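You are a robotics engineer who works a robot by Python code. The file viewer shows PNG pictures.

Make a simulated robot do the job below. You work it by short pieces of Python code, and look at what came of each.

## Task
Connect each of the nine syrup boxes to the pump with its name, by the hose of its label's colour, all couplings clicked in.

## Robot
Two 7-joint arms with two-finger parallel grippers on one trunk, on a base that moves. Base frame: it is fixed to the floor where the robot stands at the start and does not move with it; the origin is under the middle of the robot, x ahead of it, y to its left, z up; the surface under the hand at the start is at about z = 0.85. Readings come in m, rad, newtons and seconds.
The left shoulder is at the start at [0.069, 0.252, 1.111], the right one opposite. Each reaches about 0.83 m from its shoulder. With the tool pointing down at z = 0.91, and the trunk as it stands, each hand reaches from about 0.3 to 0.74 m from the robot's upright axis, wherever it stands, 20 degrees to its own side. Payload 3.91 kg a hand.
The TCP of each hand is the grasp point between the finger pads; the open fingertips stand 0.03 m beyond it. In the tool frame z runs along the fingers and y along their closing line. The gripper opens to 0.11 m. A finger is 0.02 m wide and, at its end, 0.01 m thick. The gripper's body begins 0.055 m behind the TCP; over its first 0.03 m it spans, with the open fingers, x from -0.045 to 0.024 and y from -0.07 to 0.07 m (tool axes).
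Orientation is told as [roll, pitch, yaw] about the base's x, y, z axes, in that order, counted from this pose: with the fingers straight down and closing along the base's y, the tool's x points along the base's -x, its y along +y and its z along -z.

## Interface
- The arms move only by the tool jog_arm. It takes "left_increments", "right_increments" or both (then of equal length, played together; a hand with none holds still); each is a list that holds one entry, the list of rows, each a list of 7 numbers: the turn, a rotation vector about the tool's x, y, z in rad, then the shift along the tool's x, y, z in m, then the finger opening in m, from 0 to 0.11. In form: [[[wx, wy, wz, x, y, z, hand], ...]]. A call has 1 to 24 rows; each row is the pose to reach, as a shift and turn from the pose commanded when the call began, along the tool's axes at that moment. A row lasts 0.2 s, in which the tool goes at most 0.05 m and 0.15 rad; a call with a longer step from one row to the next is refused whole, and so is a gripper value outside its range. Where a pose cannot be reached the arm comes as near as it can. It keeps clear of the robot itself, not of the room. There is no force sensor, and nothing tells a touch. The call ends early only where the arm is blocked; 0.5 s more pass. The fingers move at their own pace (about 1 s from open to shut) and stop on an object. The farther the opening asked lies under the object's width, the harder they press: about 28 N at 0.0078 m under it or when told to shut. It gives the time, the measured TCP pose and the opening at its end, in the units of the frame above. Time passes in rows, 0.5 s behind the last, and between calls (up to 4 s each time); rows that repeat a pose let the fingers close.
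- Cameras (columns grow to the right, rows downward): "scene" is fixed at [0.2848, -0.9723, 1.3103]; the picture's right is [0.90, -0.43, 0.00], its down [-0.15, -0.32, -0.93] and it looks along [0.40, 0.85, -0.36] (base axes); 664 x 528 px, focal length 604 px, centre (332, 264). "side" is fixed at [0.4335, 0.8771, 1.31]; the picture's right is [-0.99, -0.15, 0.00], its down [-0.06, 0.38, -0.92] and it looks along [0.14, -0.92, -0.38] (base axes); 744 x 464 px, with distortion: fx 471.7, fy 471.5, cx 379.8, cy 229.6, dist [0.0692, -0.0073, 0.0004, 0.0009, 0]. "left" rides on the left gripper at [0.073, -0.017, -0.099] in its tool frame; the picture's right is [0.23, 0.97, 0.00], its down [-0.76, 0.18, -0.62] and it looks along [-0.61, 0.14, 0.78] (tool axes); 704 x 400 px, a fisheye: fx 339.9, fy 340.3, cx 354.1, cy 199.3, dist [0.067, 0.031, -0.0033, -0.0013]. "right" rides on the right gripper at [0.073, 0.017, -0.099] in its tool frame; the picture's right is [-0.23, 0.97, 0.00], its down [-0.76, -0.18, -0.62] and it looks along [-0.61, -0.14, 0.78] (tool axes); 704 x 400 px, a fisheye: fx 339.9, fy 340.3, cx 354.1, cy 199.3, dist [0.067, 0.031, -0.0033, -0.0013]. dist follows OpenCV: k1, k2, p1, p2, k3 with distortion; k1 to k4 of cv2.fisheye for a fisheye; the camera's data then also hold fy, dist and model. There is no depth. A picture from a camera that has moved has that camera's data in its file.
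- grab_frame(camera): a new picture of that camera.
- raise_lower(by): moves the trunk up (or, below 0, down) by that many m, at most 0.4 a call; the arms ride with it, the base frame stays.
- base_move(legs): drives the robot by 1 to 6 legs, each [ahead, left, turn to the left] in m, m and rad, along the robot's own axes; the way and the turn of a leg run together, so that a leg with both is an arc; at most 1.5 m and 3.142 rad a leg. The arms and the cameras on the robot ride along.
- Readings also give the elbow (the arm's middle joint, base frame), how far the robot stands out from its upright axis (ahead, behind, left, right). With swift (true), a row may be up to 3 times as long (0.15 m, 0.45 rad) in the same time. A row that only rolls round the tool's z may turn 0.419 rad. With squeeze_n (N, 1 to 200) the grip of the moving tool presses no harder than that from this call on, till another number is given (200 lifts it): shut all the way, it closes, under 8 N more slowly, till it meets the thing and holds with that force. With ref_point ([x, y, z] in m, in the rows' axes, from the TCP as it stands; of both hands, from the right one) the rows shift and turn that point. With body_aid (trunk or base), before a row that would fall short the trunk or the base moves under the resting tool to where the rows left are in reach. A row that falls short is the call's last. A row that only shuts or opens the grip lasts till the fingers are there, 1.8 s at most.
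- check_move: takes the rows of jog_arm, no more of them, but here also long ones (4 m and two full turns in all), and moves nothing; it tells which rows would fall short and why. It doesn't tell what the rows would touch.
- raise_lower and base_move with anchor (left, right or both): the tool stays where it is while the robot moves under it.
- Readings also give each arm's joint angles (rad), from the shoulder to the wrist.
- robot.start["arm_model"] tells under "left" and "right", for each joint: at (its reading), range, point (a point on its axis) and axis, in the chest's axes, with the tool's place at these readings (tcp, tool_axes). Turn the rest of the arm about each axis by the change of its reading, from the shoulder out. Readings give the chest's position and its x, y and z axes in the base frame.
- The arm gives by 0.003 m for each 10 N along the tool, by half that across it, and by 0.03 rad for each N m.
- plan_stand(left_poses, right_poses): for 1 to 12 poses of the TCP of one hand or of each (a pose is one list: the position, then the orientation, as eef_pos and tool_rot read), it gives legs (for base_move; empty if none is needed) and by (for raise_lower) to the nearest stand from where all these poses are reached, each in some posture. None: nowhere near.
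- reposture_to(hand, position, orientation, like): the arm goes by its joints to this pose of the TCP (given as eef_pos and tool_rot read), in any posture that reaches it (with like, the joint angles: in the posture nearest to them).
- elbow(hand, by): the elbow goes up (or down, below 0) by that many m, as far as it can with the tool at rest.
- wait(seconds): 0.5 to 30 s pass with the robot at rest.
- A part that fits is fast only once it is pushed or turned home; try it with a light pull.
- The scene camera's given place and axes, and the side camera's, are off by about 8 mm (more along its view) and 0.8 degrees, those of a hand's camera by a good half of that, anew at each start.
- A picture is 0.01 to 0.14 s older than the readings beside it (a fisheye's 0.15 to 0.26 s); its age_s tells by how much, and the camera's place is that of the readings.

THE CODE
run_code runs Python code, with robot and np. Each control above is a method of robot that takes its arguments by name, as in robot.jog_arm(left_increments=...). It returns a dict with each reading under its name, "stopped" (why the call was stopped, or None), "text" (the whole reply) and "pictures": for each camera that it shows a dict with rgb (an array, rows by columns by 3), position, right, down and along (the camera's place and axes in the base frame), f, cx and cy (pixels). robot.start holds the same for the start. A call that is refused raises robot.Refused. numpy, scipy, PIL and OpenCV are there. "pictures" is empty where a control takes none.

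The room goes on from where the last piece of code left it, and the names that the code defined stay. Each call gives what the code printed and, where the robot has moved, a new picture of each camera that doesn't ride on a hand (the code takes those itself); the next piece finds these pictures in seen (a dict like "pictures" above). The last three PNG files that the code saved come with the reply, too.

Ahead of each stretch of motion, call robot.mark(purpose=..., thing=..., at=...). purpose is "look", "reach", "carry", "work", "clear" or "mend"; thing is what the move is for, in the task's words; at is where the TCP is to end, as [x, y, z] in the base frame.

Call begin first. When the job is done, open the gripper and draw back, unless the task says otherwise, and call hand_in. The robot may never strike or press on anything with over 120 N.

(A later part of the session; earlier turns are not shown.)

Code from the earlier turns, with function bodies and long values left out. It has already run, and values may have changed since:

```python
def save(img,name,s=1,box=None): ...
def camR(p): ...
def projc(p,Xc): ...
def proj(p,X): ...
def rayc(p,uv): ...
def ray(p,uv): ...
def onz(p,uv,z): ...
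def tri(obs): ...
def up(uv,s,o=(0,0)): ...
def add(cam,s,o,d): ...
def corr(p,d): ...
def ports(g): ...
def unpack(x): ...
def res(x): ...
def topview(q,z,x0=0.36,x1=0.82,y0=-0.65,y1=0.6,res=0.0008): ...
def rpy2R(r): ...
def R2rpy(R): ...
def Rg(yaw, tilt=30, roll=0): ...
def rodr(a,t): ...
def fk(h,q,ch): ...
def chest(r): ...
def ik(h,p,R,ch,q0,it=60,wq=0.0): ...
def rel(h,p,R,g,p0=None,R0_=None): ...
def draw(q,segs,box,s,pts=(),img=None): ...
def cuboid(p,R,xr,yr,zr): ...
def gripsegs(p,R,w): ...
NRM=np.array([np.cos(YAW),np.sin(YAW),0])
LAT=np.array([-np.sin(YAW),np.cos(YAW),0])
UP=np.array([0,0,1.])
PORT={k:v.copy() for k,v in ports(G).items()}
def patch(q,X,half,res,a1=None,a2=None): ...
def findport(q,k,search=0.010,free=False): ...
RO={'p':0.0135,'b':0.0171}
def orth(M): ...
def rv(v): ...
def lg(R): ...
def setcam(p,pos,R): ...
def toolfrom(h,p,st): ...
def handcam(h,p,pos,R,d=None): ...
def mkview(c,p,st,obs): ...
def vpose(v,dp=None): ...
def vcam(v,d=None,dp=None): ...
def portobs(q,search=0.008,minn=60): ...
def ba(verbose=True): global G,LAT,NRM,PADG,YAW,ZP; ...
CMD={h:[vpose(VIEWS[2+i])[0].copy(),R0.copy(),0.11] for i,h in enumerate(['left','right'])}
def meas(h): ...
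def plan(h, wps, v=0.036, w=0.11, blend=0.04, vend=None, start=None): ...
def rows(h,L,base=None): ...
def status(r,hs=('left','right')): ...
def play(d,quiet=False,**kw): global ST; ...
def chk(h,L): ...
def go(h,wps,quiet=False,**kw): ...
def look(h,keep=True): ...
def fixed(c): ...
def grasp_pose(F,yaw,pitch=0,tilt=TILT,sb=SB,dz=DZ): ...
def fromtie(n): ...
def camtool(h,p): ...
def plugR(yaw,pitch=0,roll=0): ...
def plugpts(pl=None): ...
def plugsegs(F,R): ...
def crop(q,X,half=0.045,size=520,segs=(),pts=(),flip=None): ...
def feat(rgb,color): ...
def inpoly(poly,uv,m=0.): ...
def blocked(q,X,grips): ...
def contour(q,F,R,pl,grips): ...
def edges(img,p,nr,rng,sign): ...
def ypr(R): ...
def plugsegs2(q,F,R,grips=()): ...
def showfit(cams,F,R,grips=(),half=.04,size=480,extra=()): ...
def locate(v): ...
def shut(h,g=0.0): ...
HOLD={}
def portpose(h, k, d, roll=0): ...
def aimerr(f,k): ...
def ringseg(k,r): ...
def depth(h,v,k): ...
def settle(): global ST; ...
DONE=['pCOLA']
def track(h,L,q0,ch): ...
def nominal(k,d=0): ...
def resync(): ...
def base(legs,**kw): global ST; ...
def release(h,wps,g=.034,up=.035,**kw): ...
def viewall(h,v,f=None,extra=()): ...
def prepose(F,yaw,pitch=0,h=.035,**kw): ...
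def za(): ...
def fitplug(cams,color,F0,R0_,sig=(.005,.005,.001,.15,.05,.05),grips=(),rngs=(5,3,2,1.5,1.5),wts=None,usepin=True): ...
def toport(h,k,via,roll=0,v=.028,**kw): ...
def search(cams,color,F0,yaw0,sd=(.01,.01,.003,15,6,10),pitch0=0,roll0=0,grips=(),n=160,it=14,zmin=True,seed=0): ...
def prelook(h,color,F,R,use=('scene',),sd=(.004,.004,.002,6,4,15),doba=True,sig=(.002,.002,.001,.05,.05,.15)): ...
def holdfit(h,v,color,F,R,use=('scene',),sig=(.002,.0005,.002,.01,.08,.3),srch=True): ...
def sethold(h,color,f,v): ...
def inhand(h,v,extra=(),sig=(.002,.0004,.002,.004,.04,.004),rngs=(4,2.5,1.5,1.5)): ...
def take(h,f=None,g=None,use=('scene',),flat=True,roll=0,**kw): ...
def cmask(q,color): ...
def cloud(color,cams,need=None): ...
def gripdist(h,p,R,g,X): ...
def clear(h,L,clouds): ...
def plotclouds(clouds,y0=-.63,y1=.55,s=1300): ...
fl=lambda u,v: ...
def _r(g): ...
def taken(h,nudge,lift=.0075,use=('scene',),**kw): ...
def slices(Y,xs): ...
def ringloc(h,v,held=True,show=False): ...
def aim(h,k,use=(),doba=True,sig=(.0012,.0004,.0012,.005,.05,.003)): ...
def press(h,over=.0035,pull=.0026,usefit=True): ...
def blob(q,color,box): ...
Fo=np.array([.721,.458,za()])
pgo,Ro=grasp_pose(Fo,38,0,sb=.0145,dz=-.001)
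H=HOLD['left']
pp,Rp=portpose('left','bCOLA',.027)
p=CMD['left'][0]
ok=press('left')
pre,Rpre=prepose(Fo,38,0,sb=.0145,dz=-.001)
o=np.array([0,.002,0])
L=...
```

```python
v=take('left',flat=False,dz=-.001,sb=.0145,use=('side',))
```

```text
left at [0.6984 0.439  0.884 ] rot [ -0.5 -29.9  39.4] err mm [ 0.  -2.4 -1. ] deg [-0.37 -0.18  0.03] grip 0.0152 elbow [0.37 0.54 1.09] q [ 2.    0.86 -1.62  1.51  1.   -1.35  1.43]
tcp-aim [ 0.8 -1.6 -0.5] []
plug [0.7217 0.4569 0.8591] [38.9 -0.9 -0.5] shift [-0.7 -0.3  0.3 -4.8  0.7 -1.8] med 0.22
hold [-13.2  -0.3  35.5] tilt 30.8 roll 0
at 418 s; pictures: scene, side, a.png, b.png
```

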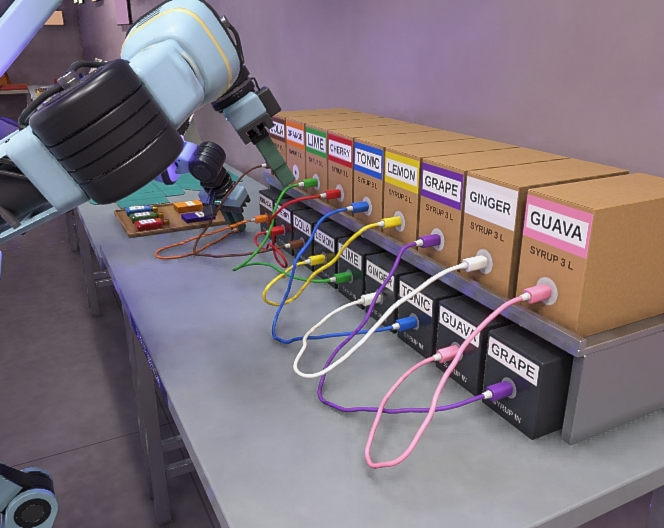

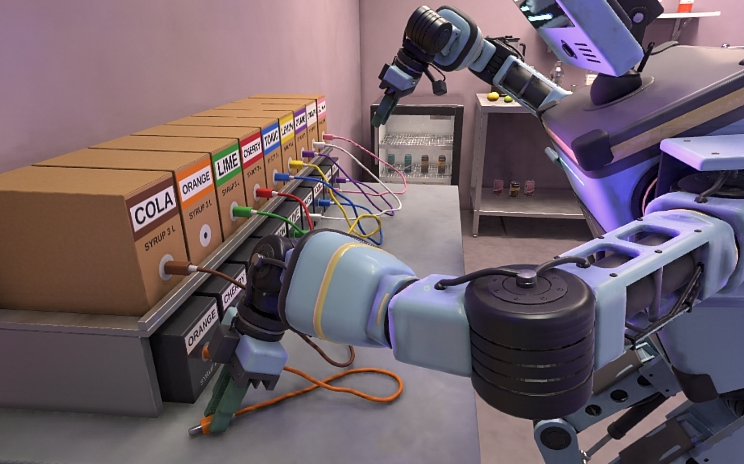

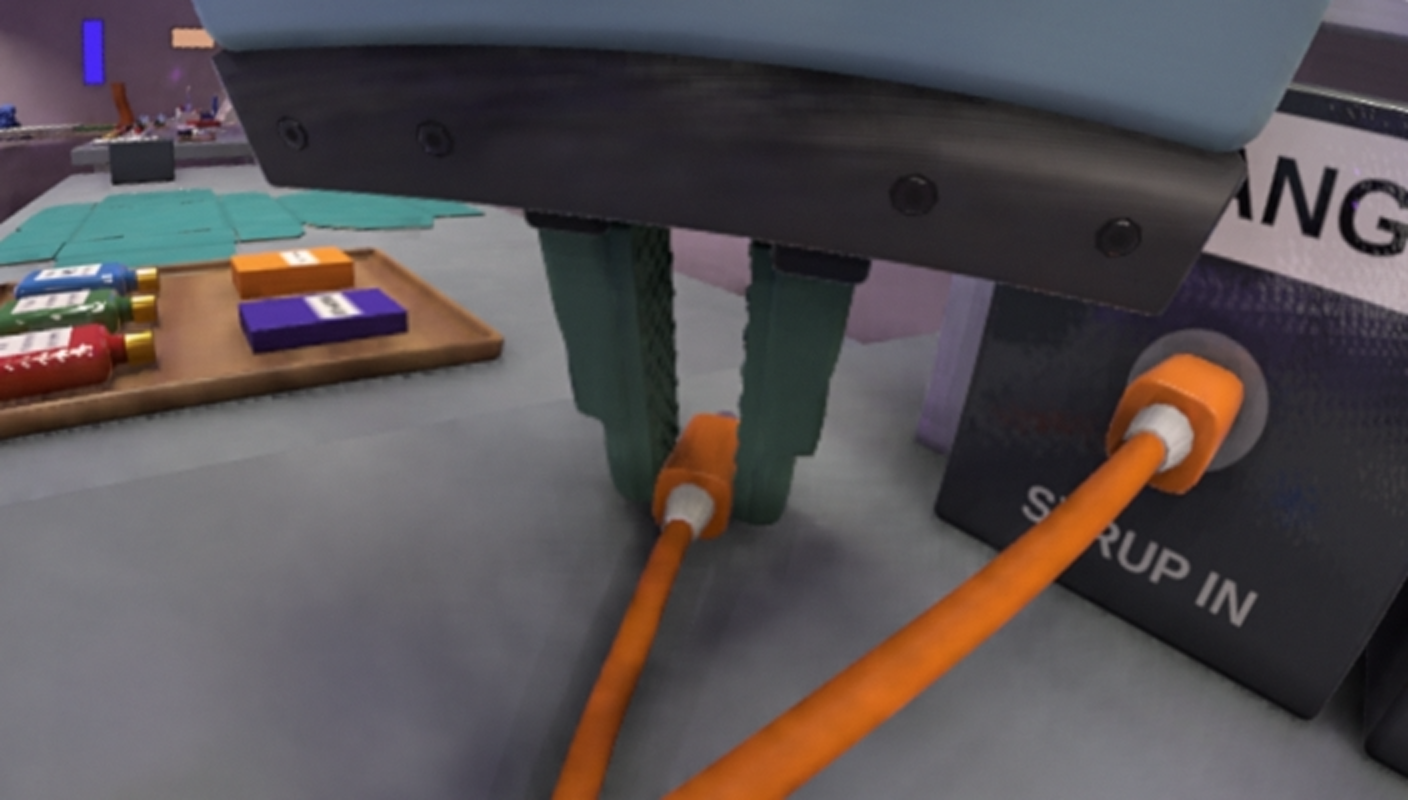

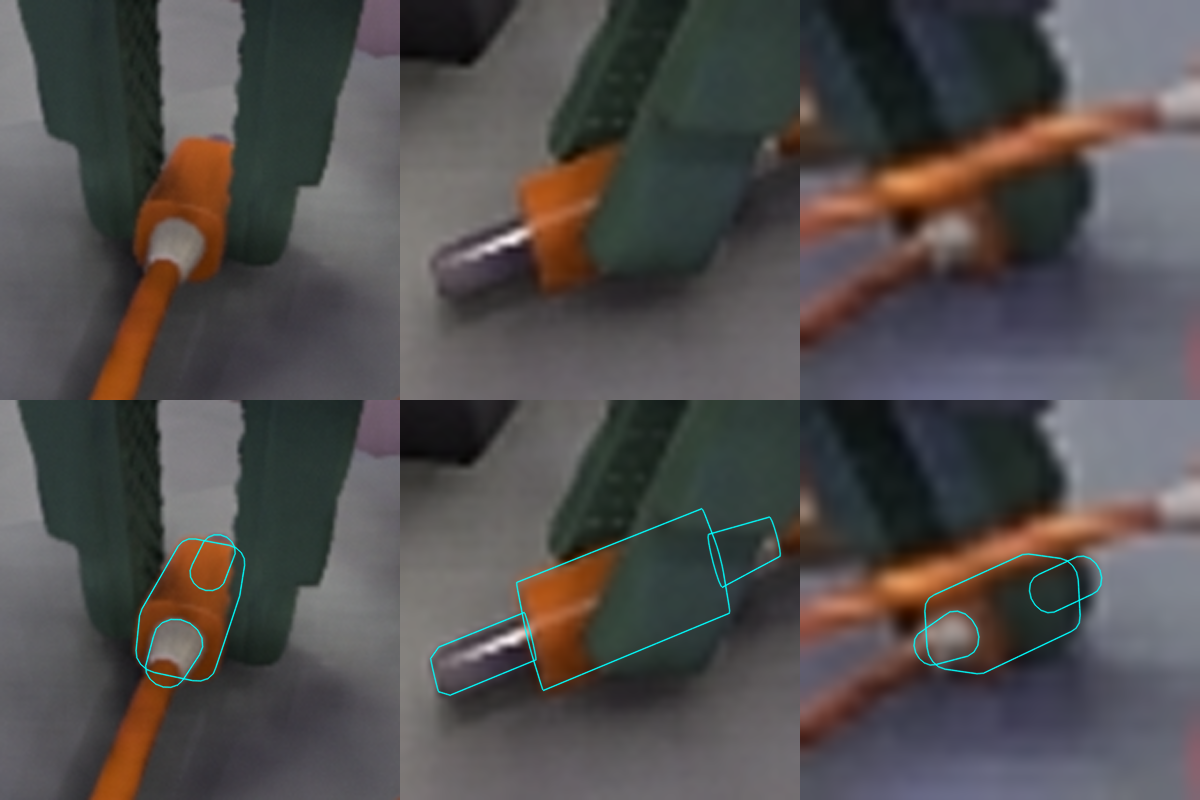

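```python
H=HOLD['left']; H['F'][1]=0
pp,Rp=portpose('left','bORANGE',.027)
robot.mark(purpose='carry',thing='orange hose coupling to the ORANGE box',at=pp.tolist())
p=CMD['left'][0]
toport('left','bORANGE',[(np.array([.682,.455,.93]),Rg(38),0),(np.array([.655,.46,1.05]),Rg(24),0),(np.array([.635,.36,1.095]),Rg(8),0),(np.array([.66,.268,1.07]),Rg(1),0)],v=.028,blend=.035)
f=aim('left','bORANGE',use=('side',))
```

```text
left at [0.7331 0.2592 1.0538] rot [ -0.3 -30.9   1.1] err mm [-1.3 -1.1 -0.4] deg [-0.24 -0.13  0.01] grip 0.0152 elbow [0.42 0.47 1.16] q [ 2.26  0.58 -1.5   1.42  1.28 -1.4   0.87]
rings [('pORANGE', 33), ('bCOLA', 37), ('pCHERRY', 21), ('bORANGE', 10), ('bLIME', 37), ('bCHERRY', 29)] tip moved [-0.12  0.4   0.42] bias 0.05 med 0.08
ports [] dp [-0.1  0.4  0.4  0.3 -0.2  0.6] act-cmd [-1.3 -0.8 -1.1]
aim by hold [-14.6  -0.9  -1. ] by fit [-14.   -1.   -0.8] [ 1.   0.8 -0.3] shift [ 0.6 -0.1  0.1  0.7 11.2 -0.2] bias [0.3 0.3 0.5 0.3] med 0.22
at 423 s; pictures: scene, side, a.png, b.png
```

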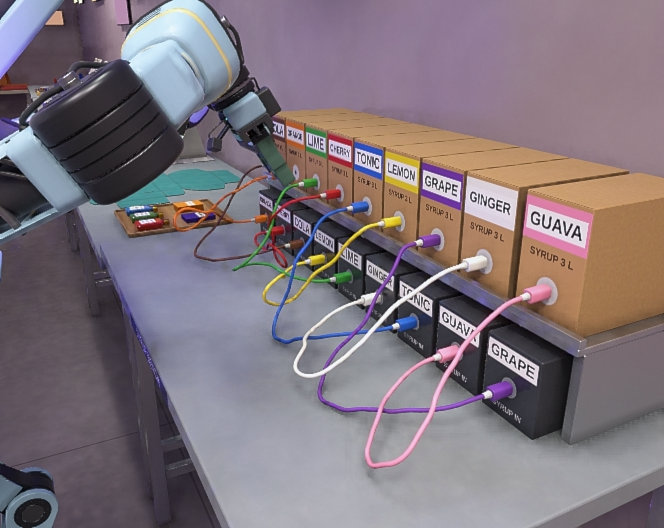

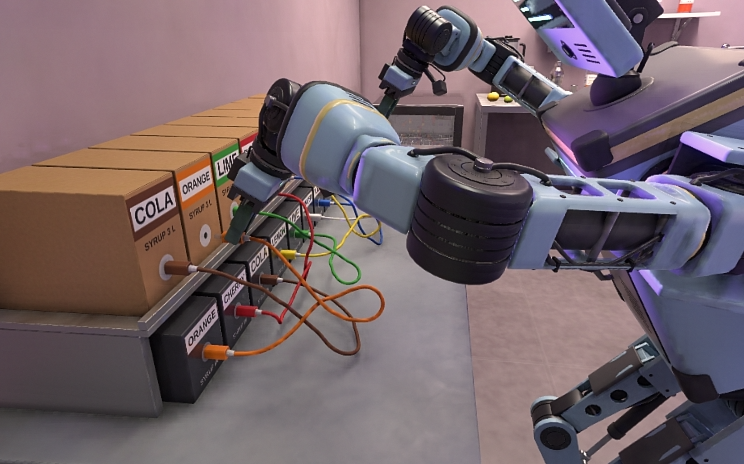

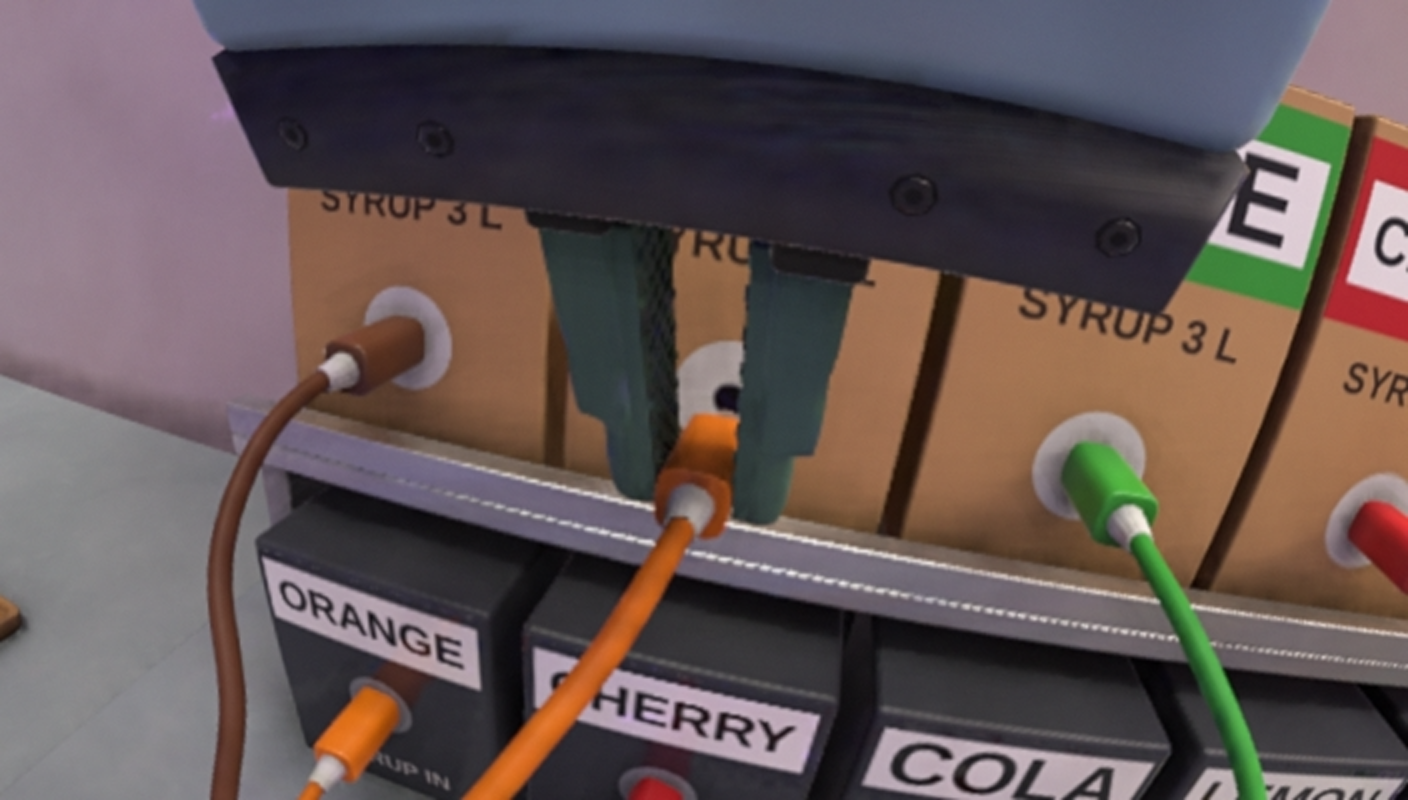

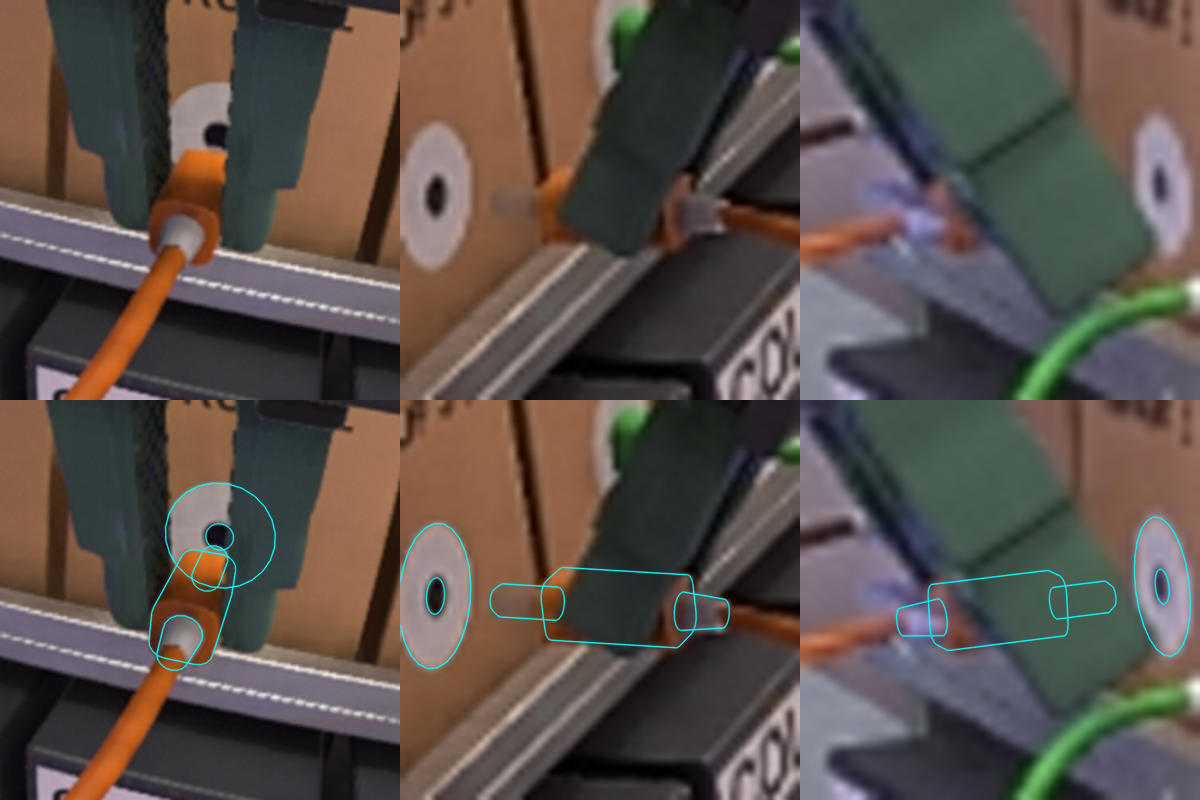

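```python
ok=press('left'); print(ok)
```

```text
hold [-13.8  -0.1  35.7] tilt 30.1 roll 0
pressed: reading from seat [ 0.7 -0.9  2.7]
rings [('pORANGE', 27), ('bCOLA', 37), ('bORANGE', 7), ('bLIME', 37), ('bCHERRY', 12)] tip moved [-0.02 -0.43  0.56] bias 0.02 med 0.07
pulled by 2.6: reading [-0.1  0.8  0.4] face by ports [-0.2  0.2  0.3] [] slip [-0.  -0.1 -0.1  0.1 -2.  -0.1] grip 0.0152
True
at 426 s; pictures: scene, side, b.png
```

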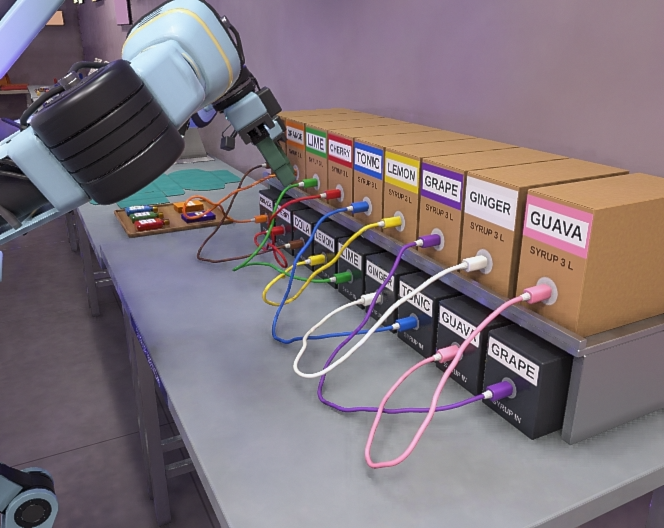

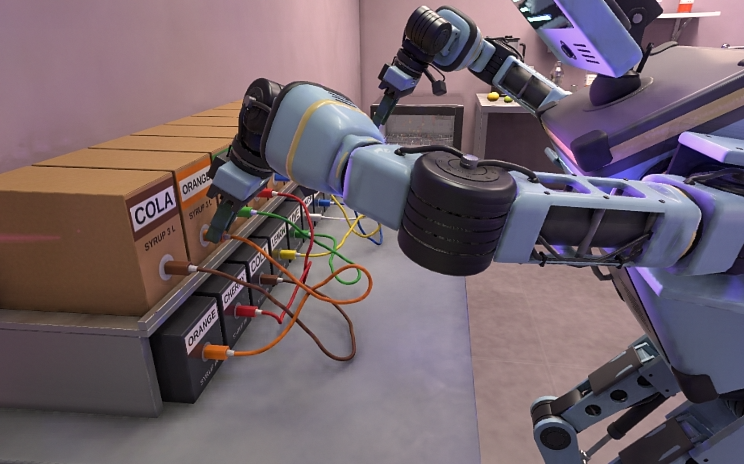

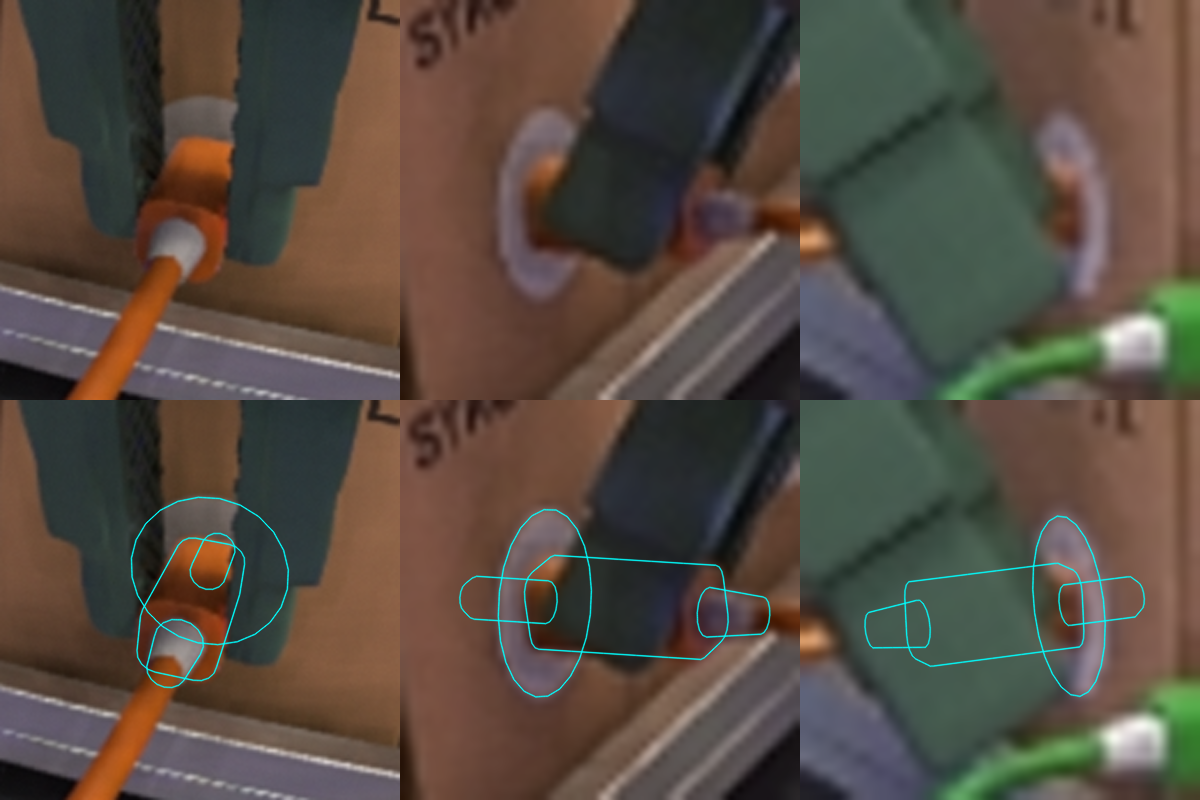

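```python
DONE.append('bORANGE')
tgt=np.array([.56,.27,1.16])
robot.mark(purpose='clear',thing='let go of the orange coupling at the ORANGE box',at=tgt.tolist())
L=release('left',[(np.array([.67,.264,1.125]),Rg(1),.034),(tgt,Rg(0,22),.045)],g=.028)
play({'left':L}); settle()
vl=look('left',False); locate(vl); ringloc('left',vl,held=False); ql=vcam(vl)
vr=look('right',False); locate(vr); ringloc('right',vr,held=False); qr=vcam(vr)
save(ql['rgb'][::-1,::-1],'a.png',2); save(qr['rgb'][::-1,::-1],'b.png',2)
qd=fixed('side'); qs=fixed('scene')
save(qd['rgb'],'c.png',4,box=(120,90,440,420))
```

```text
left at [0.5583 0.2713 1.159 ] rot [ -0.5 -22.4   0.1] err mm [-1.7  1.3 -1. ] deg [-0.48 -0.4  -0.08] grip 0.0447 elbow [0.36 0.53 1.21] q [ 2.47  0.78 -1.34  1.87  1.64 -1.78  1.09]
no rings
no rings
at 430 s; pictures: scene, side, a.png, b.png, c.png
```

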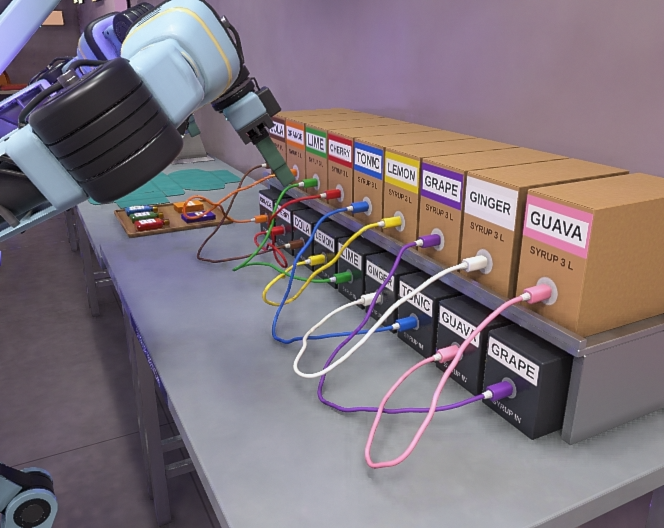

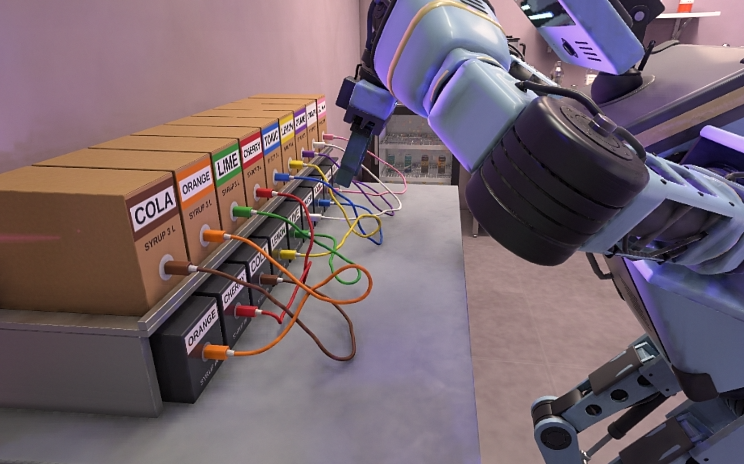

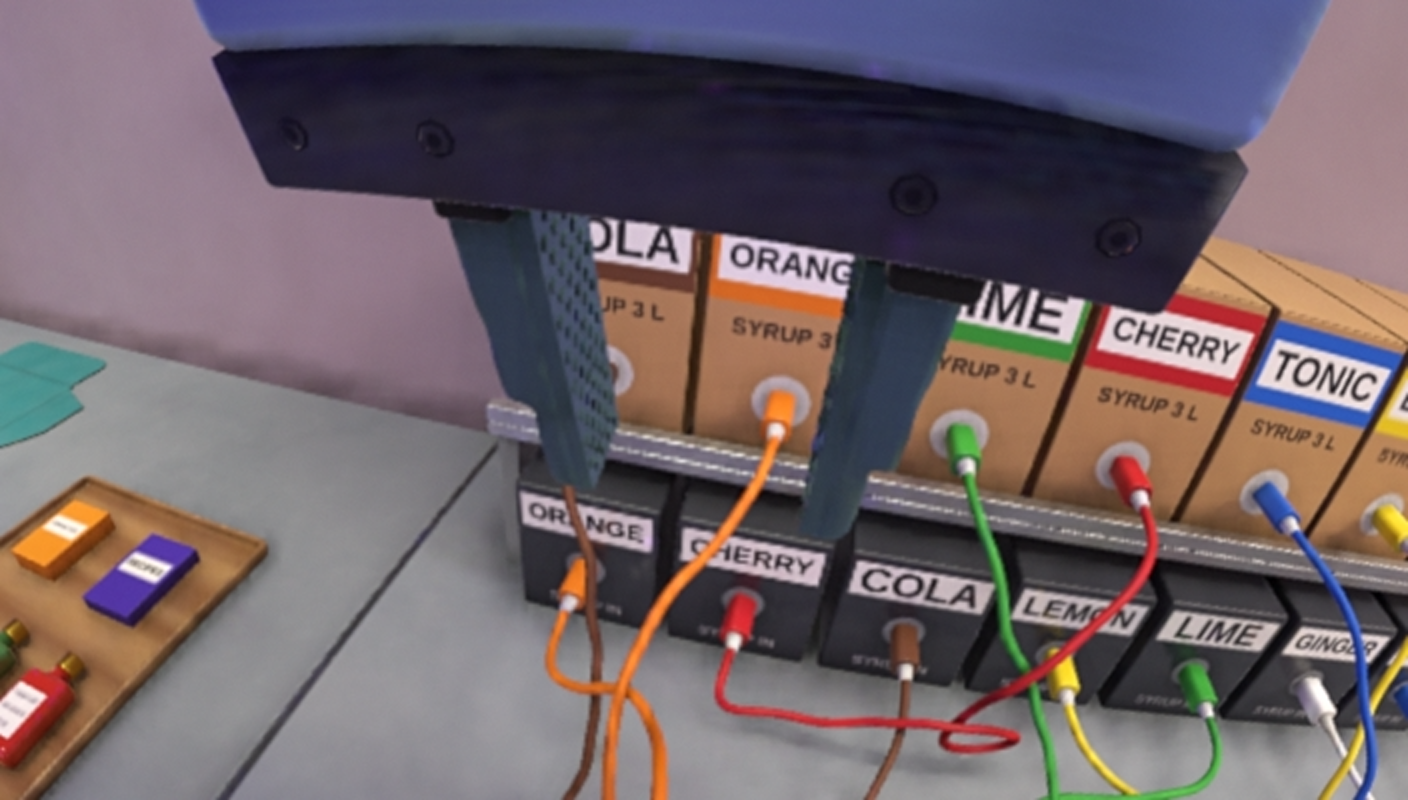

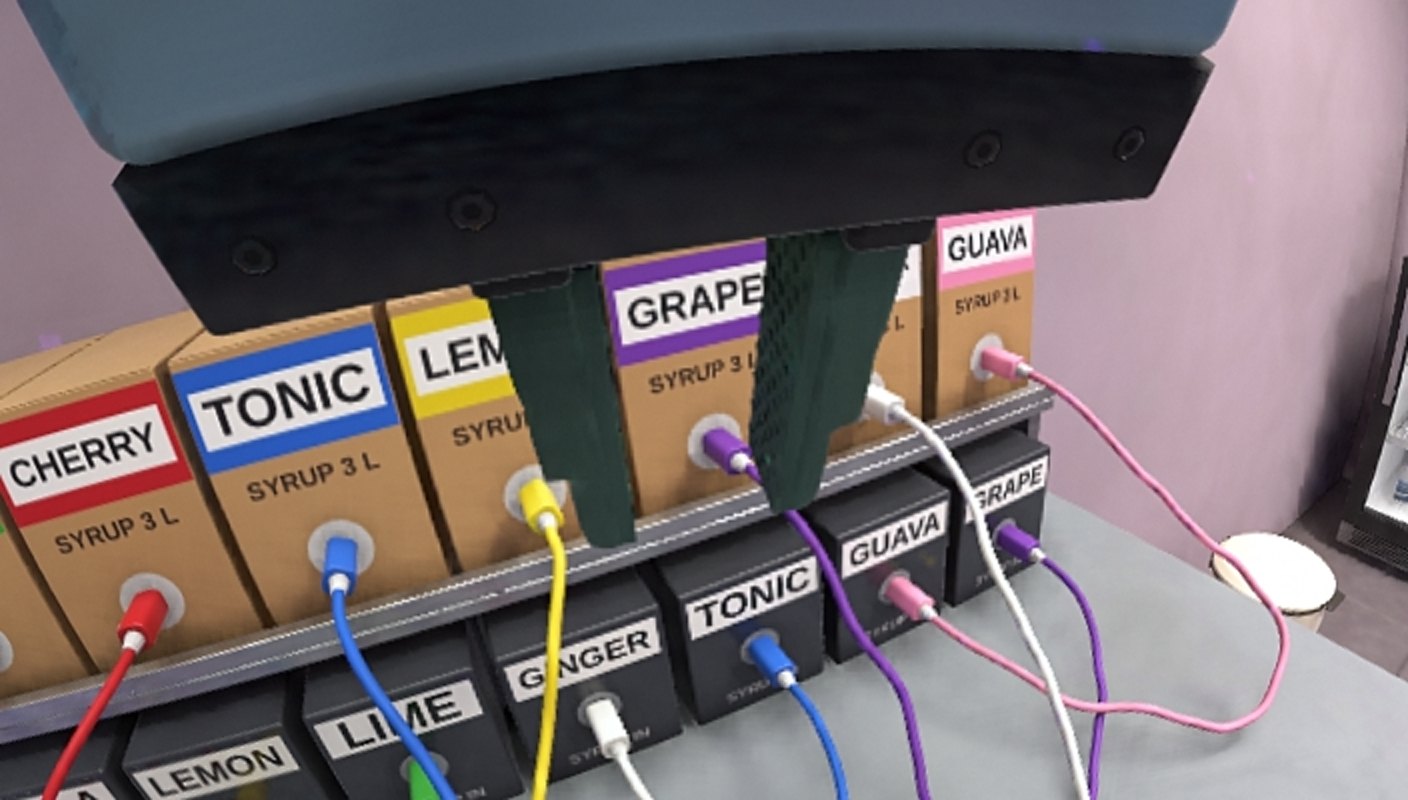

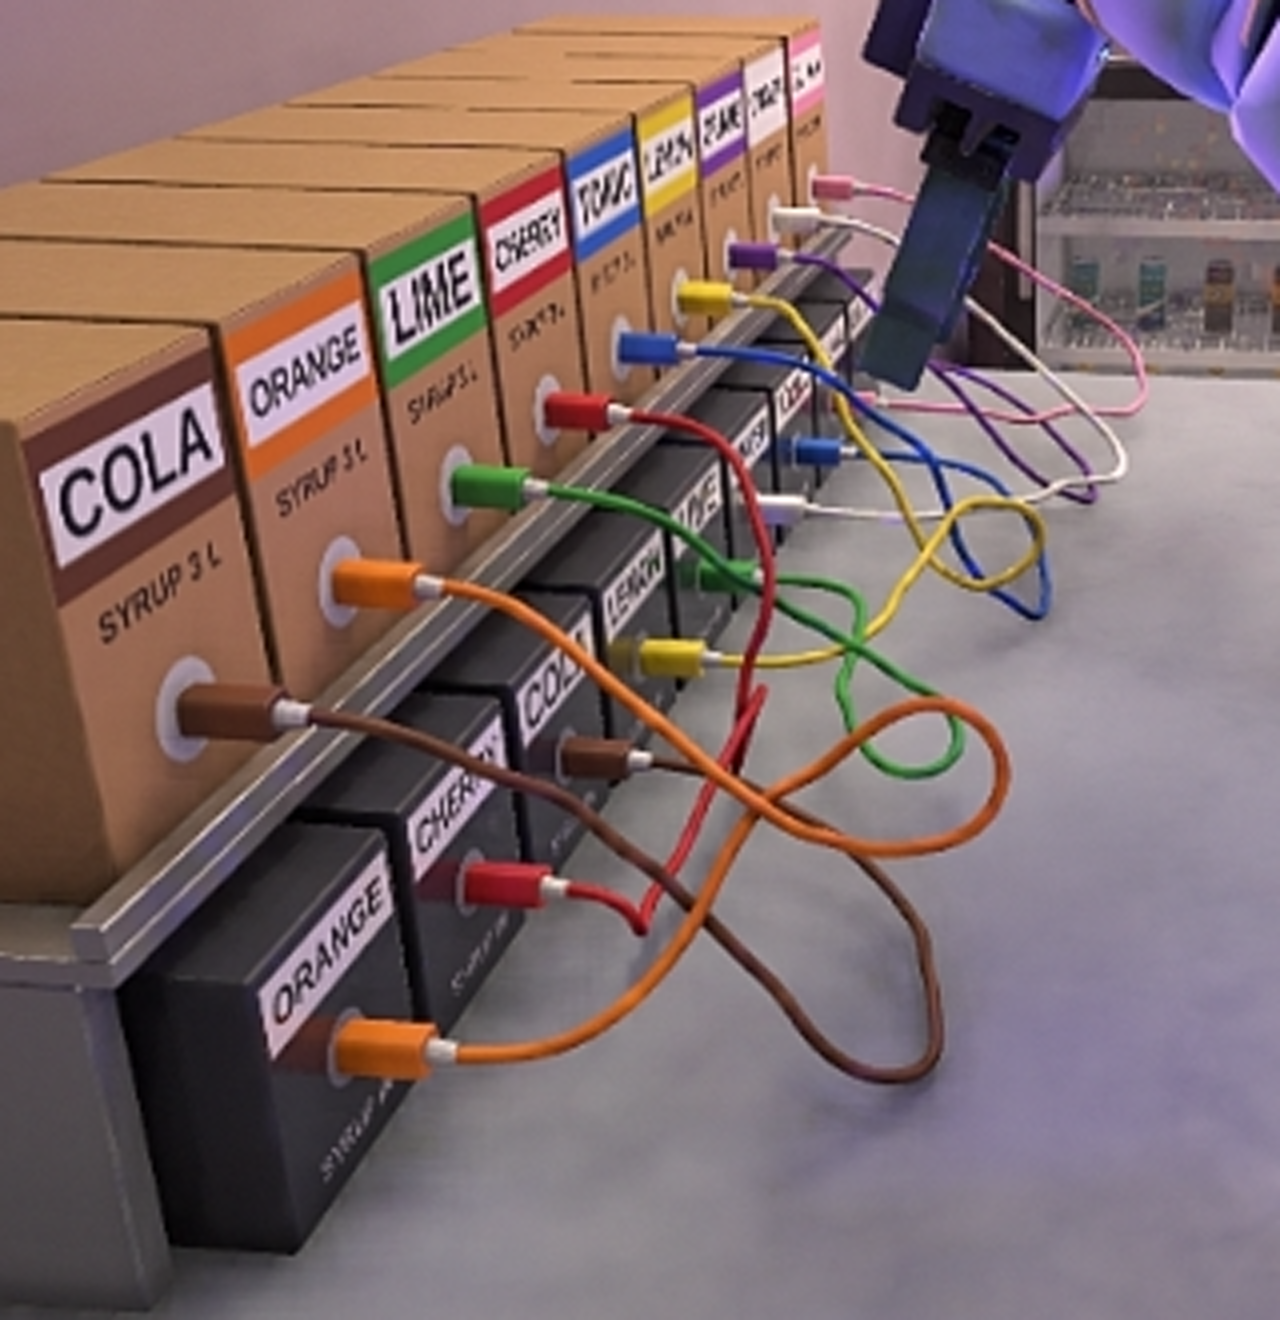

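```python
COL=dict(COLA='brown',ORANGE='orange',LIME='green',CHERRY='red',TONIC='blue',LEMON='yellow',GRAPE='purple',GINGER='white',GUAVA='pink')
R0=plugR(.95,0); tiles=[]
for k in sorted(PORT,key=lambda k:(k[0],-PORT[k][1])):
    c=COL[k[1:]]; y=PORT[k][1]
    cs=[qd,ql] if y>0 else [qs,qr] if y<-.1 else [qs,qd,ql]
    try:
        f=fitplug(cs,c,PORT[k].copy(),R0,sig=(.003,.0005,.0005,.01,.01,.05),usepin=False,rngs=(2,1.5,1.5))
        print(k,c,'face from seat mm',((f['F']-PORT[k])@np.c_[NRM,LAT,UP]*1e3).round(1),'sd %.1f'%(f['sd'][0]*1e3),'med %.2f'%f['med'])
    except Exception as e: print(k,'err',e)
    q=qd if y>0 else qs
    tiles.append(showfit([q],PORT[k],R0,size=200,half=.04))
T=np.concatenate([np.concatenate(tiles[:9],1),np.concatenate(tiles[9:],1)],0); save(T,'a.png')
save(qs['rgb'],'b.png',3,box=(100,90,664,490))
```

```text
bCOLA brown face from seat mm [-1.1 -0.1 -0. ] sd 0.6 med 0.07
bORANGE orange face from seat mm [-1.1  0.1 -0.3] sd 0.5 med 0.24
bLIME green face from seat mm [-1.2 -0.1 -0.1] sd 0.6 med 0.14
bCHERRY red face from seat mm [-1.7  0.4 -0.4] sd 0.6 med 0.16
bTONIC blue face from seat mm [-1.7  0.3  0. ] sd 0.5 med 0.21
bLEMON yellow face from seat mm [-1.6  0.9  0.1] sd 0.7 med 0.27
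bGRAPE purple face from seat mm [-0.8 -0.2 -0. ] sd 0.4 med 0.13
bGINGER white face from seat mm [-1.7 -0.1  0.1] sd 0.6 med 0.16
bGUAVA pink face from seat mm [-1.3 -0.3 -0.2] sd 0.6 med 0.18
pORANGE orange face from seat mm [-1.2 -0.4  0.3] sd 0.4 med 0.32
pCHERRY red face from seat mm [-1.1  0.1  0.2] sd 0.5 med 0.28
pCOLA brown face from seat mm [-1.2 -0.1  0.1] sd 0.6 med 0.16
pLEMON yellow face from seat mm [-2.7 -0.5  0.5] sd 0.6 med 0.26
pLIME green face from seat mm [-1.4  0.2  0.3] sd 0.5 med 0.25
pGINGER white face from seat mm [-1.9  0.  -0.1] sd 0.5 med 0.15
pTONIC blue face from seat mm [-1.4 -0.2  0.2] sd 0.4 med 0.24
pGUAVA pink face from seat mm [-1.9 -0.2  0.3] sd 0.6 med 0.31
pGRAPE purple face from seat mm [-1.9 -0.1  0.3] sd 0.4 med 0.19
at 430 s; pictures: a.png, b.png
```

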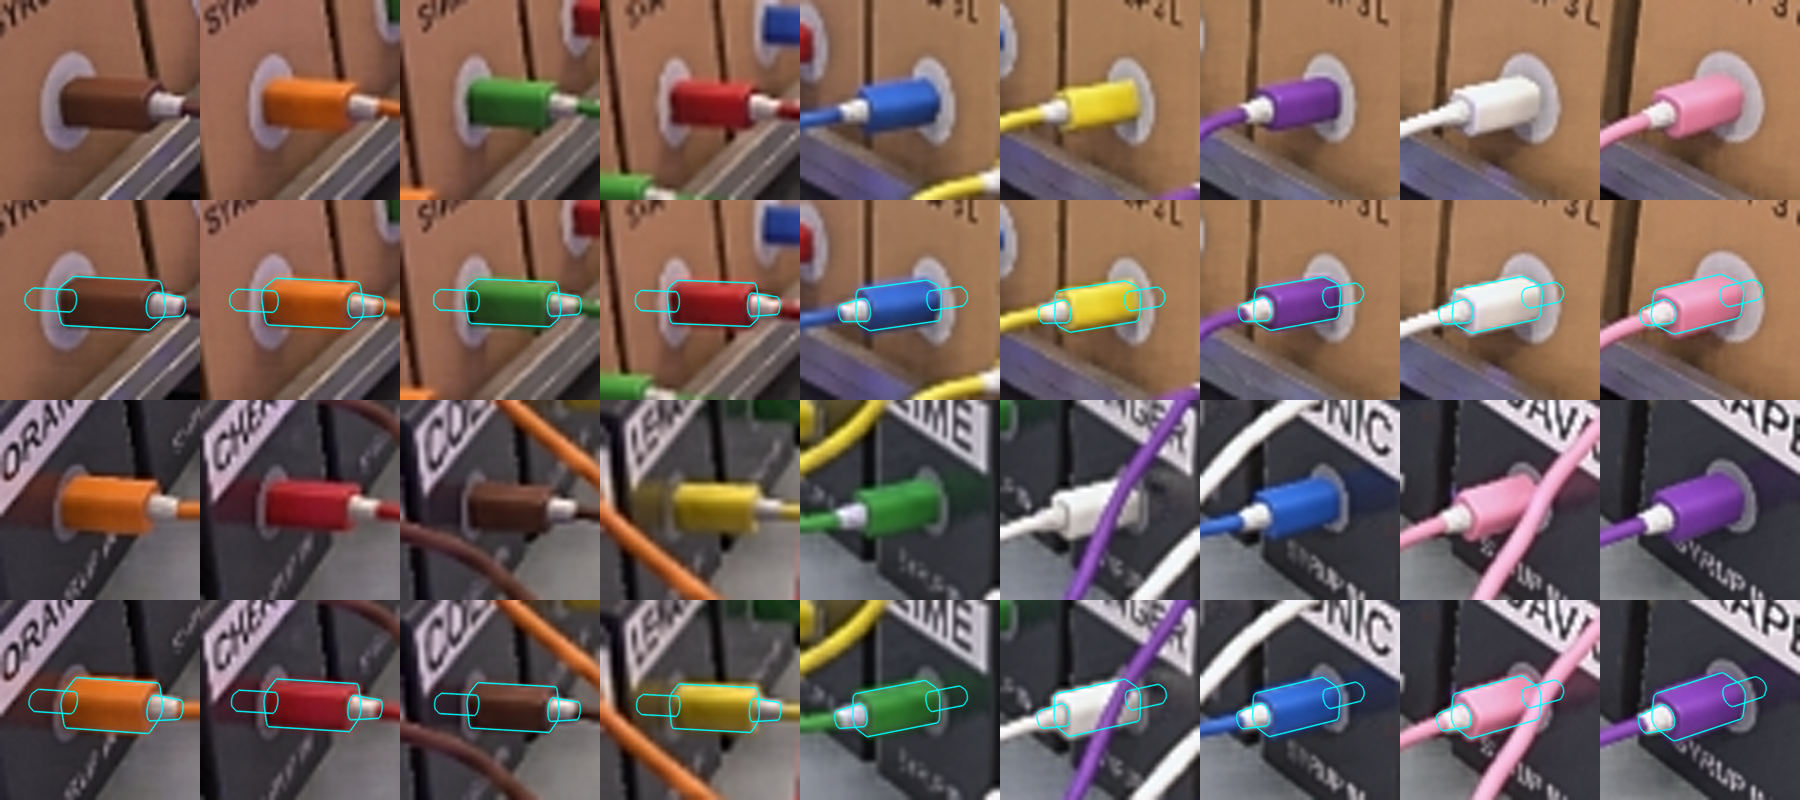

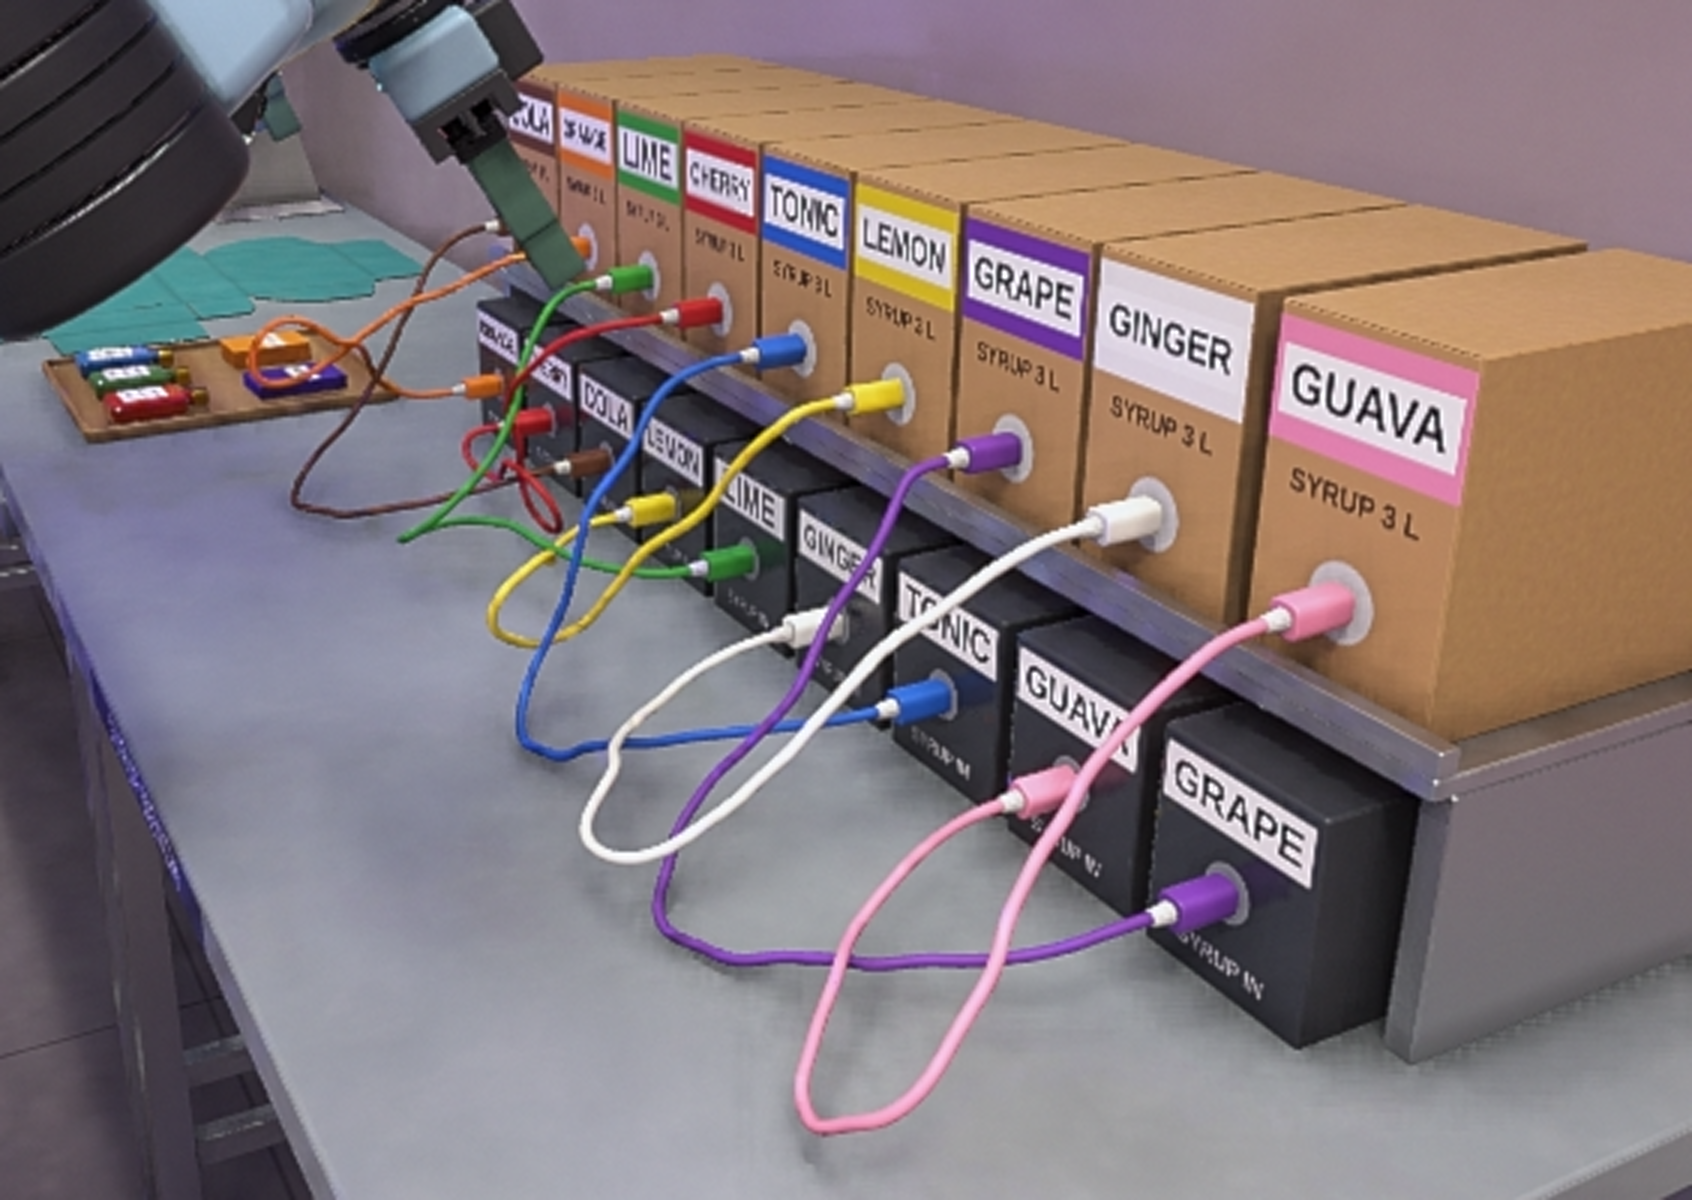

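```python
ks=sorted([k for k in PORT if k[0]=='p'],key=lambda k:-PORT[k][1])
P=np.array([PORT[k] for k in ks]); cf=np.polyfit(P[:,1],P[:,0],1); print('port x resid mm',((P[:,0]-np.polyval(cf,P[:,1]))*1e3).round(2))
def avg(cam,n=8):
    q=fixed(cam); A=[q['rgb'].astype(float)]+[fixed(cam)['rgb'].astype(float) for _ in range(n-1)]
    q=dict(q); q['rgb']=np.mean(A,0).round().astype(np.uint8); return q
qd2=avg('side'); qs2=avg('scene')
rows=[]
for q in (qd2,qs2,ql):
    rows.append(np.concatenate([showfit([q],PORT[k],R0,size=300,half=.035,extra=[ringseg(k,RO['p'])]) for k in ('pCOLA','pLEMON','pLIME')],1))
save(np.concatenate(rows[:2],1),'a.png'); save(rows[2],'b.png')
for k in ('pCHERRY','pCOLA','pLEMON','pLIME','bLEMON'):
    for nm,q in (('side',qd2),('scene',qs2),('left',ql)):
        try:
            f=fitplug([q],COL[k[1:]],PORT[k].copy(),R0,sig=(.003,.0002,.0002,.005,.005,.05),usepin=False,rngs=(2,1.5,1.5))
            print(k,nm,((f['F']-PORT[k])@NRM*1e3).round(1),'sd %.1f'%(f['sd'][0]*1e3),end=' | ')
        except Exception as e: print(k,nm,'err',end=' | ')
    print()
```

```text
port x resid mm [-0.06  0.02 -0.03  0.08  0.05 -0.01 -0.02 -0.02 -0.01]
pCHERRY side -0.5 sd 0.5 | pCHERRY scene -2.5 sd 1.2 | pCHERRY left -2.7 sd 0.7 | 
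pCOLA side -0.5 sd 0.9 | pCOLA scene -0.5 sd 1.2 | pCOLA left -1.4 sd 0.7 | 
pLEMON side -3.0 sd 0.9 | pLEMON scene -3.6 sd 1.0 | pLEMON left -2.5 sd 0.5 | 
pLIME side -0.6 sd 1.1 | pLIME scene -1.1 sd 0.8 | pLIME left -1.3 sd 0.6 | 
bLEMON side -1.9 sd 1.2 | bLEMON scene -1.2 sd 0.8 | bLEMON left -1.5 sd 0.9 |
at 430 s; pictures: a.png, b.png
```

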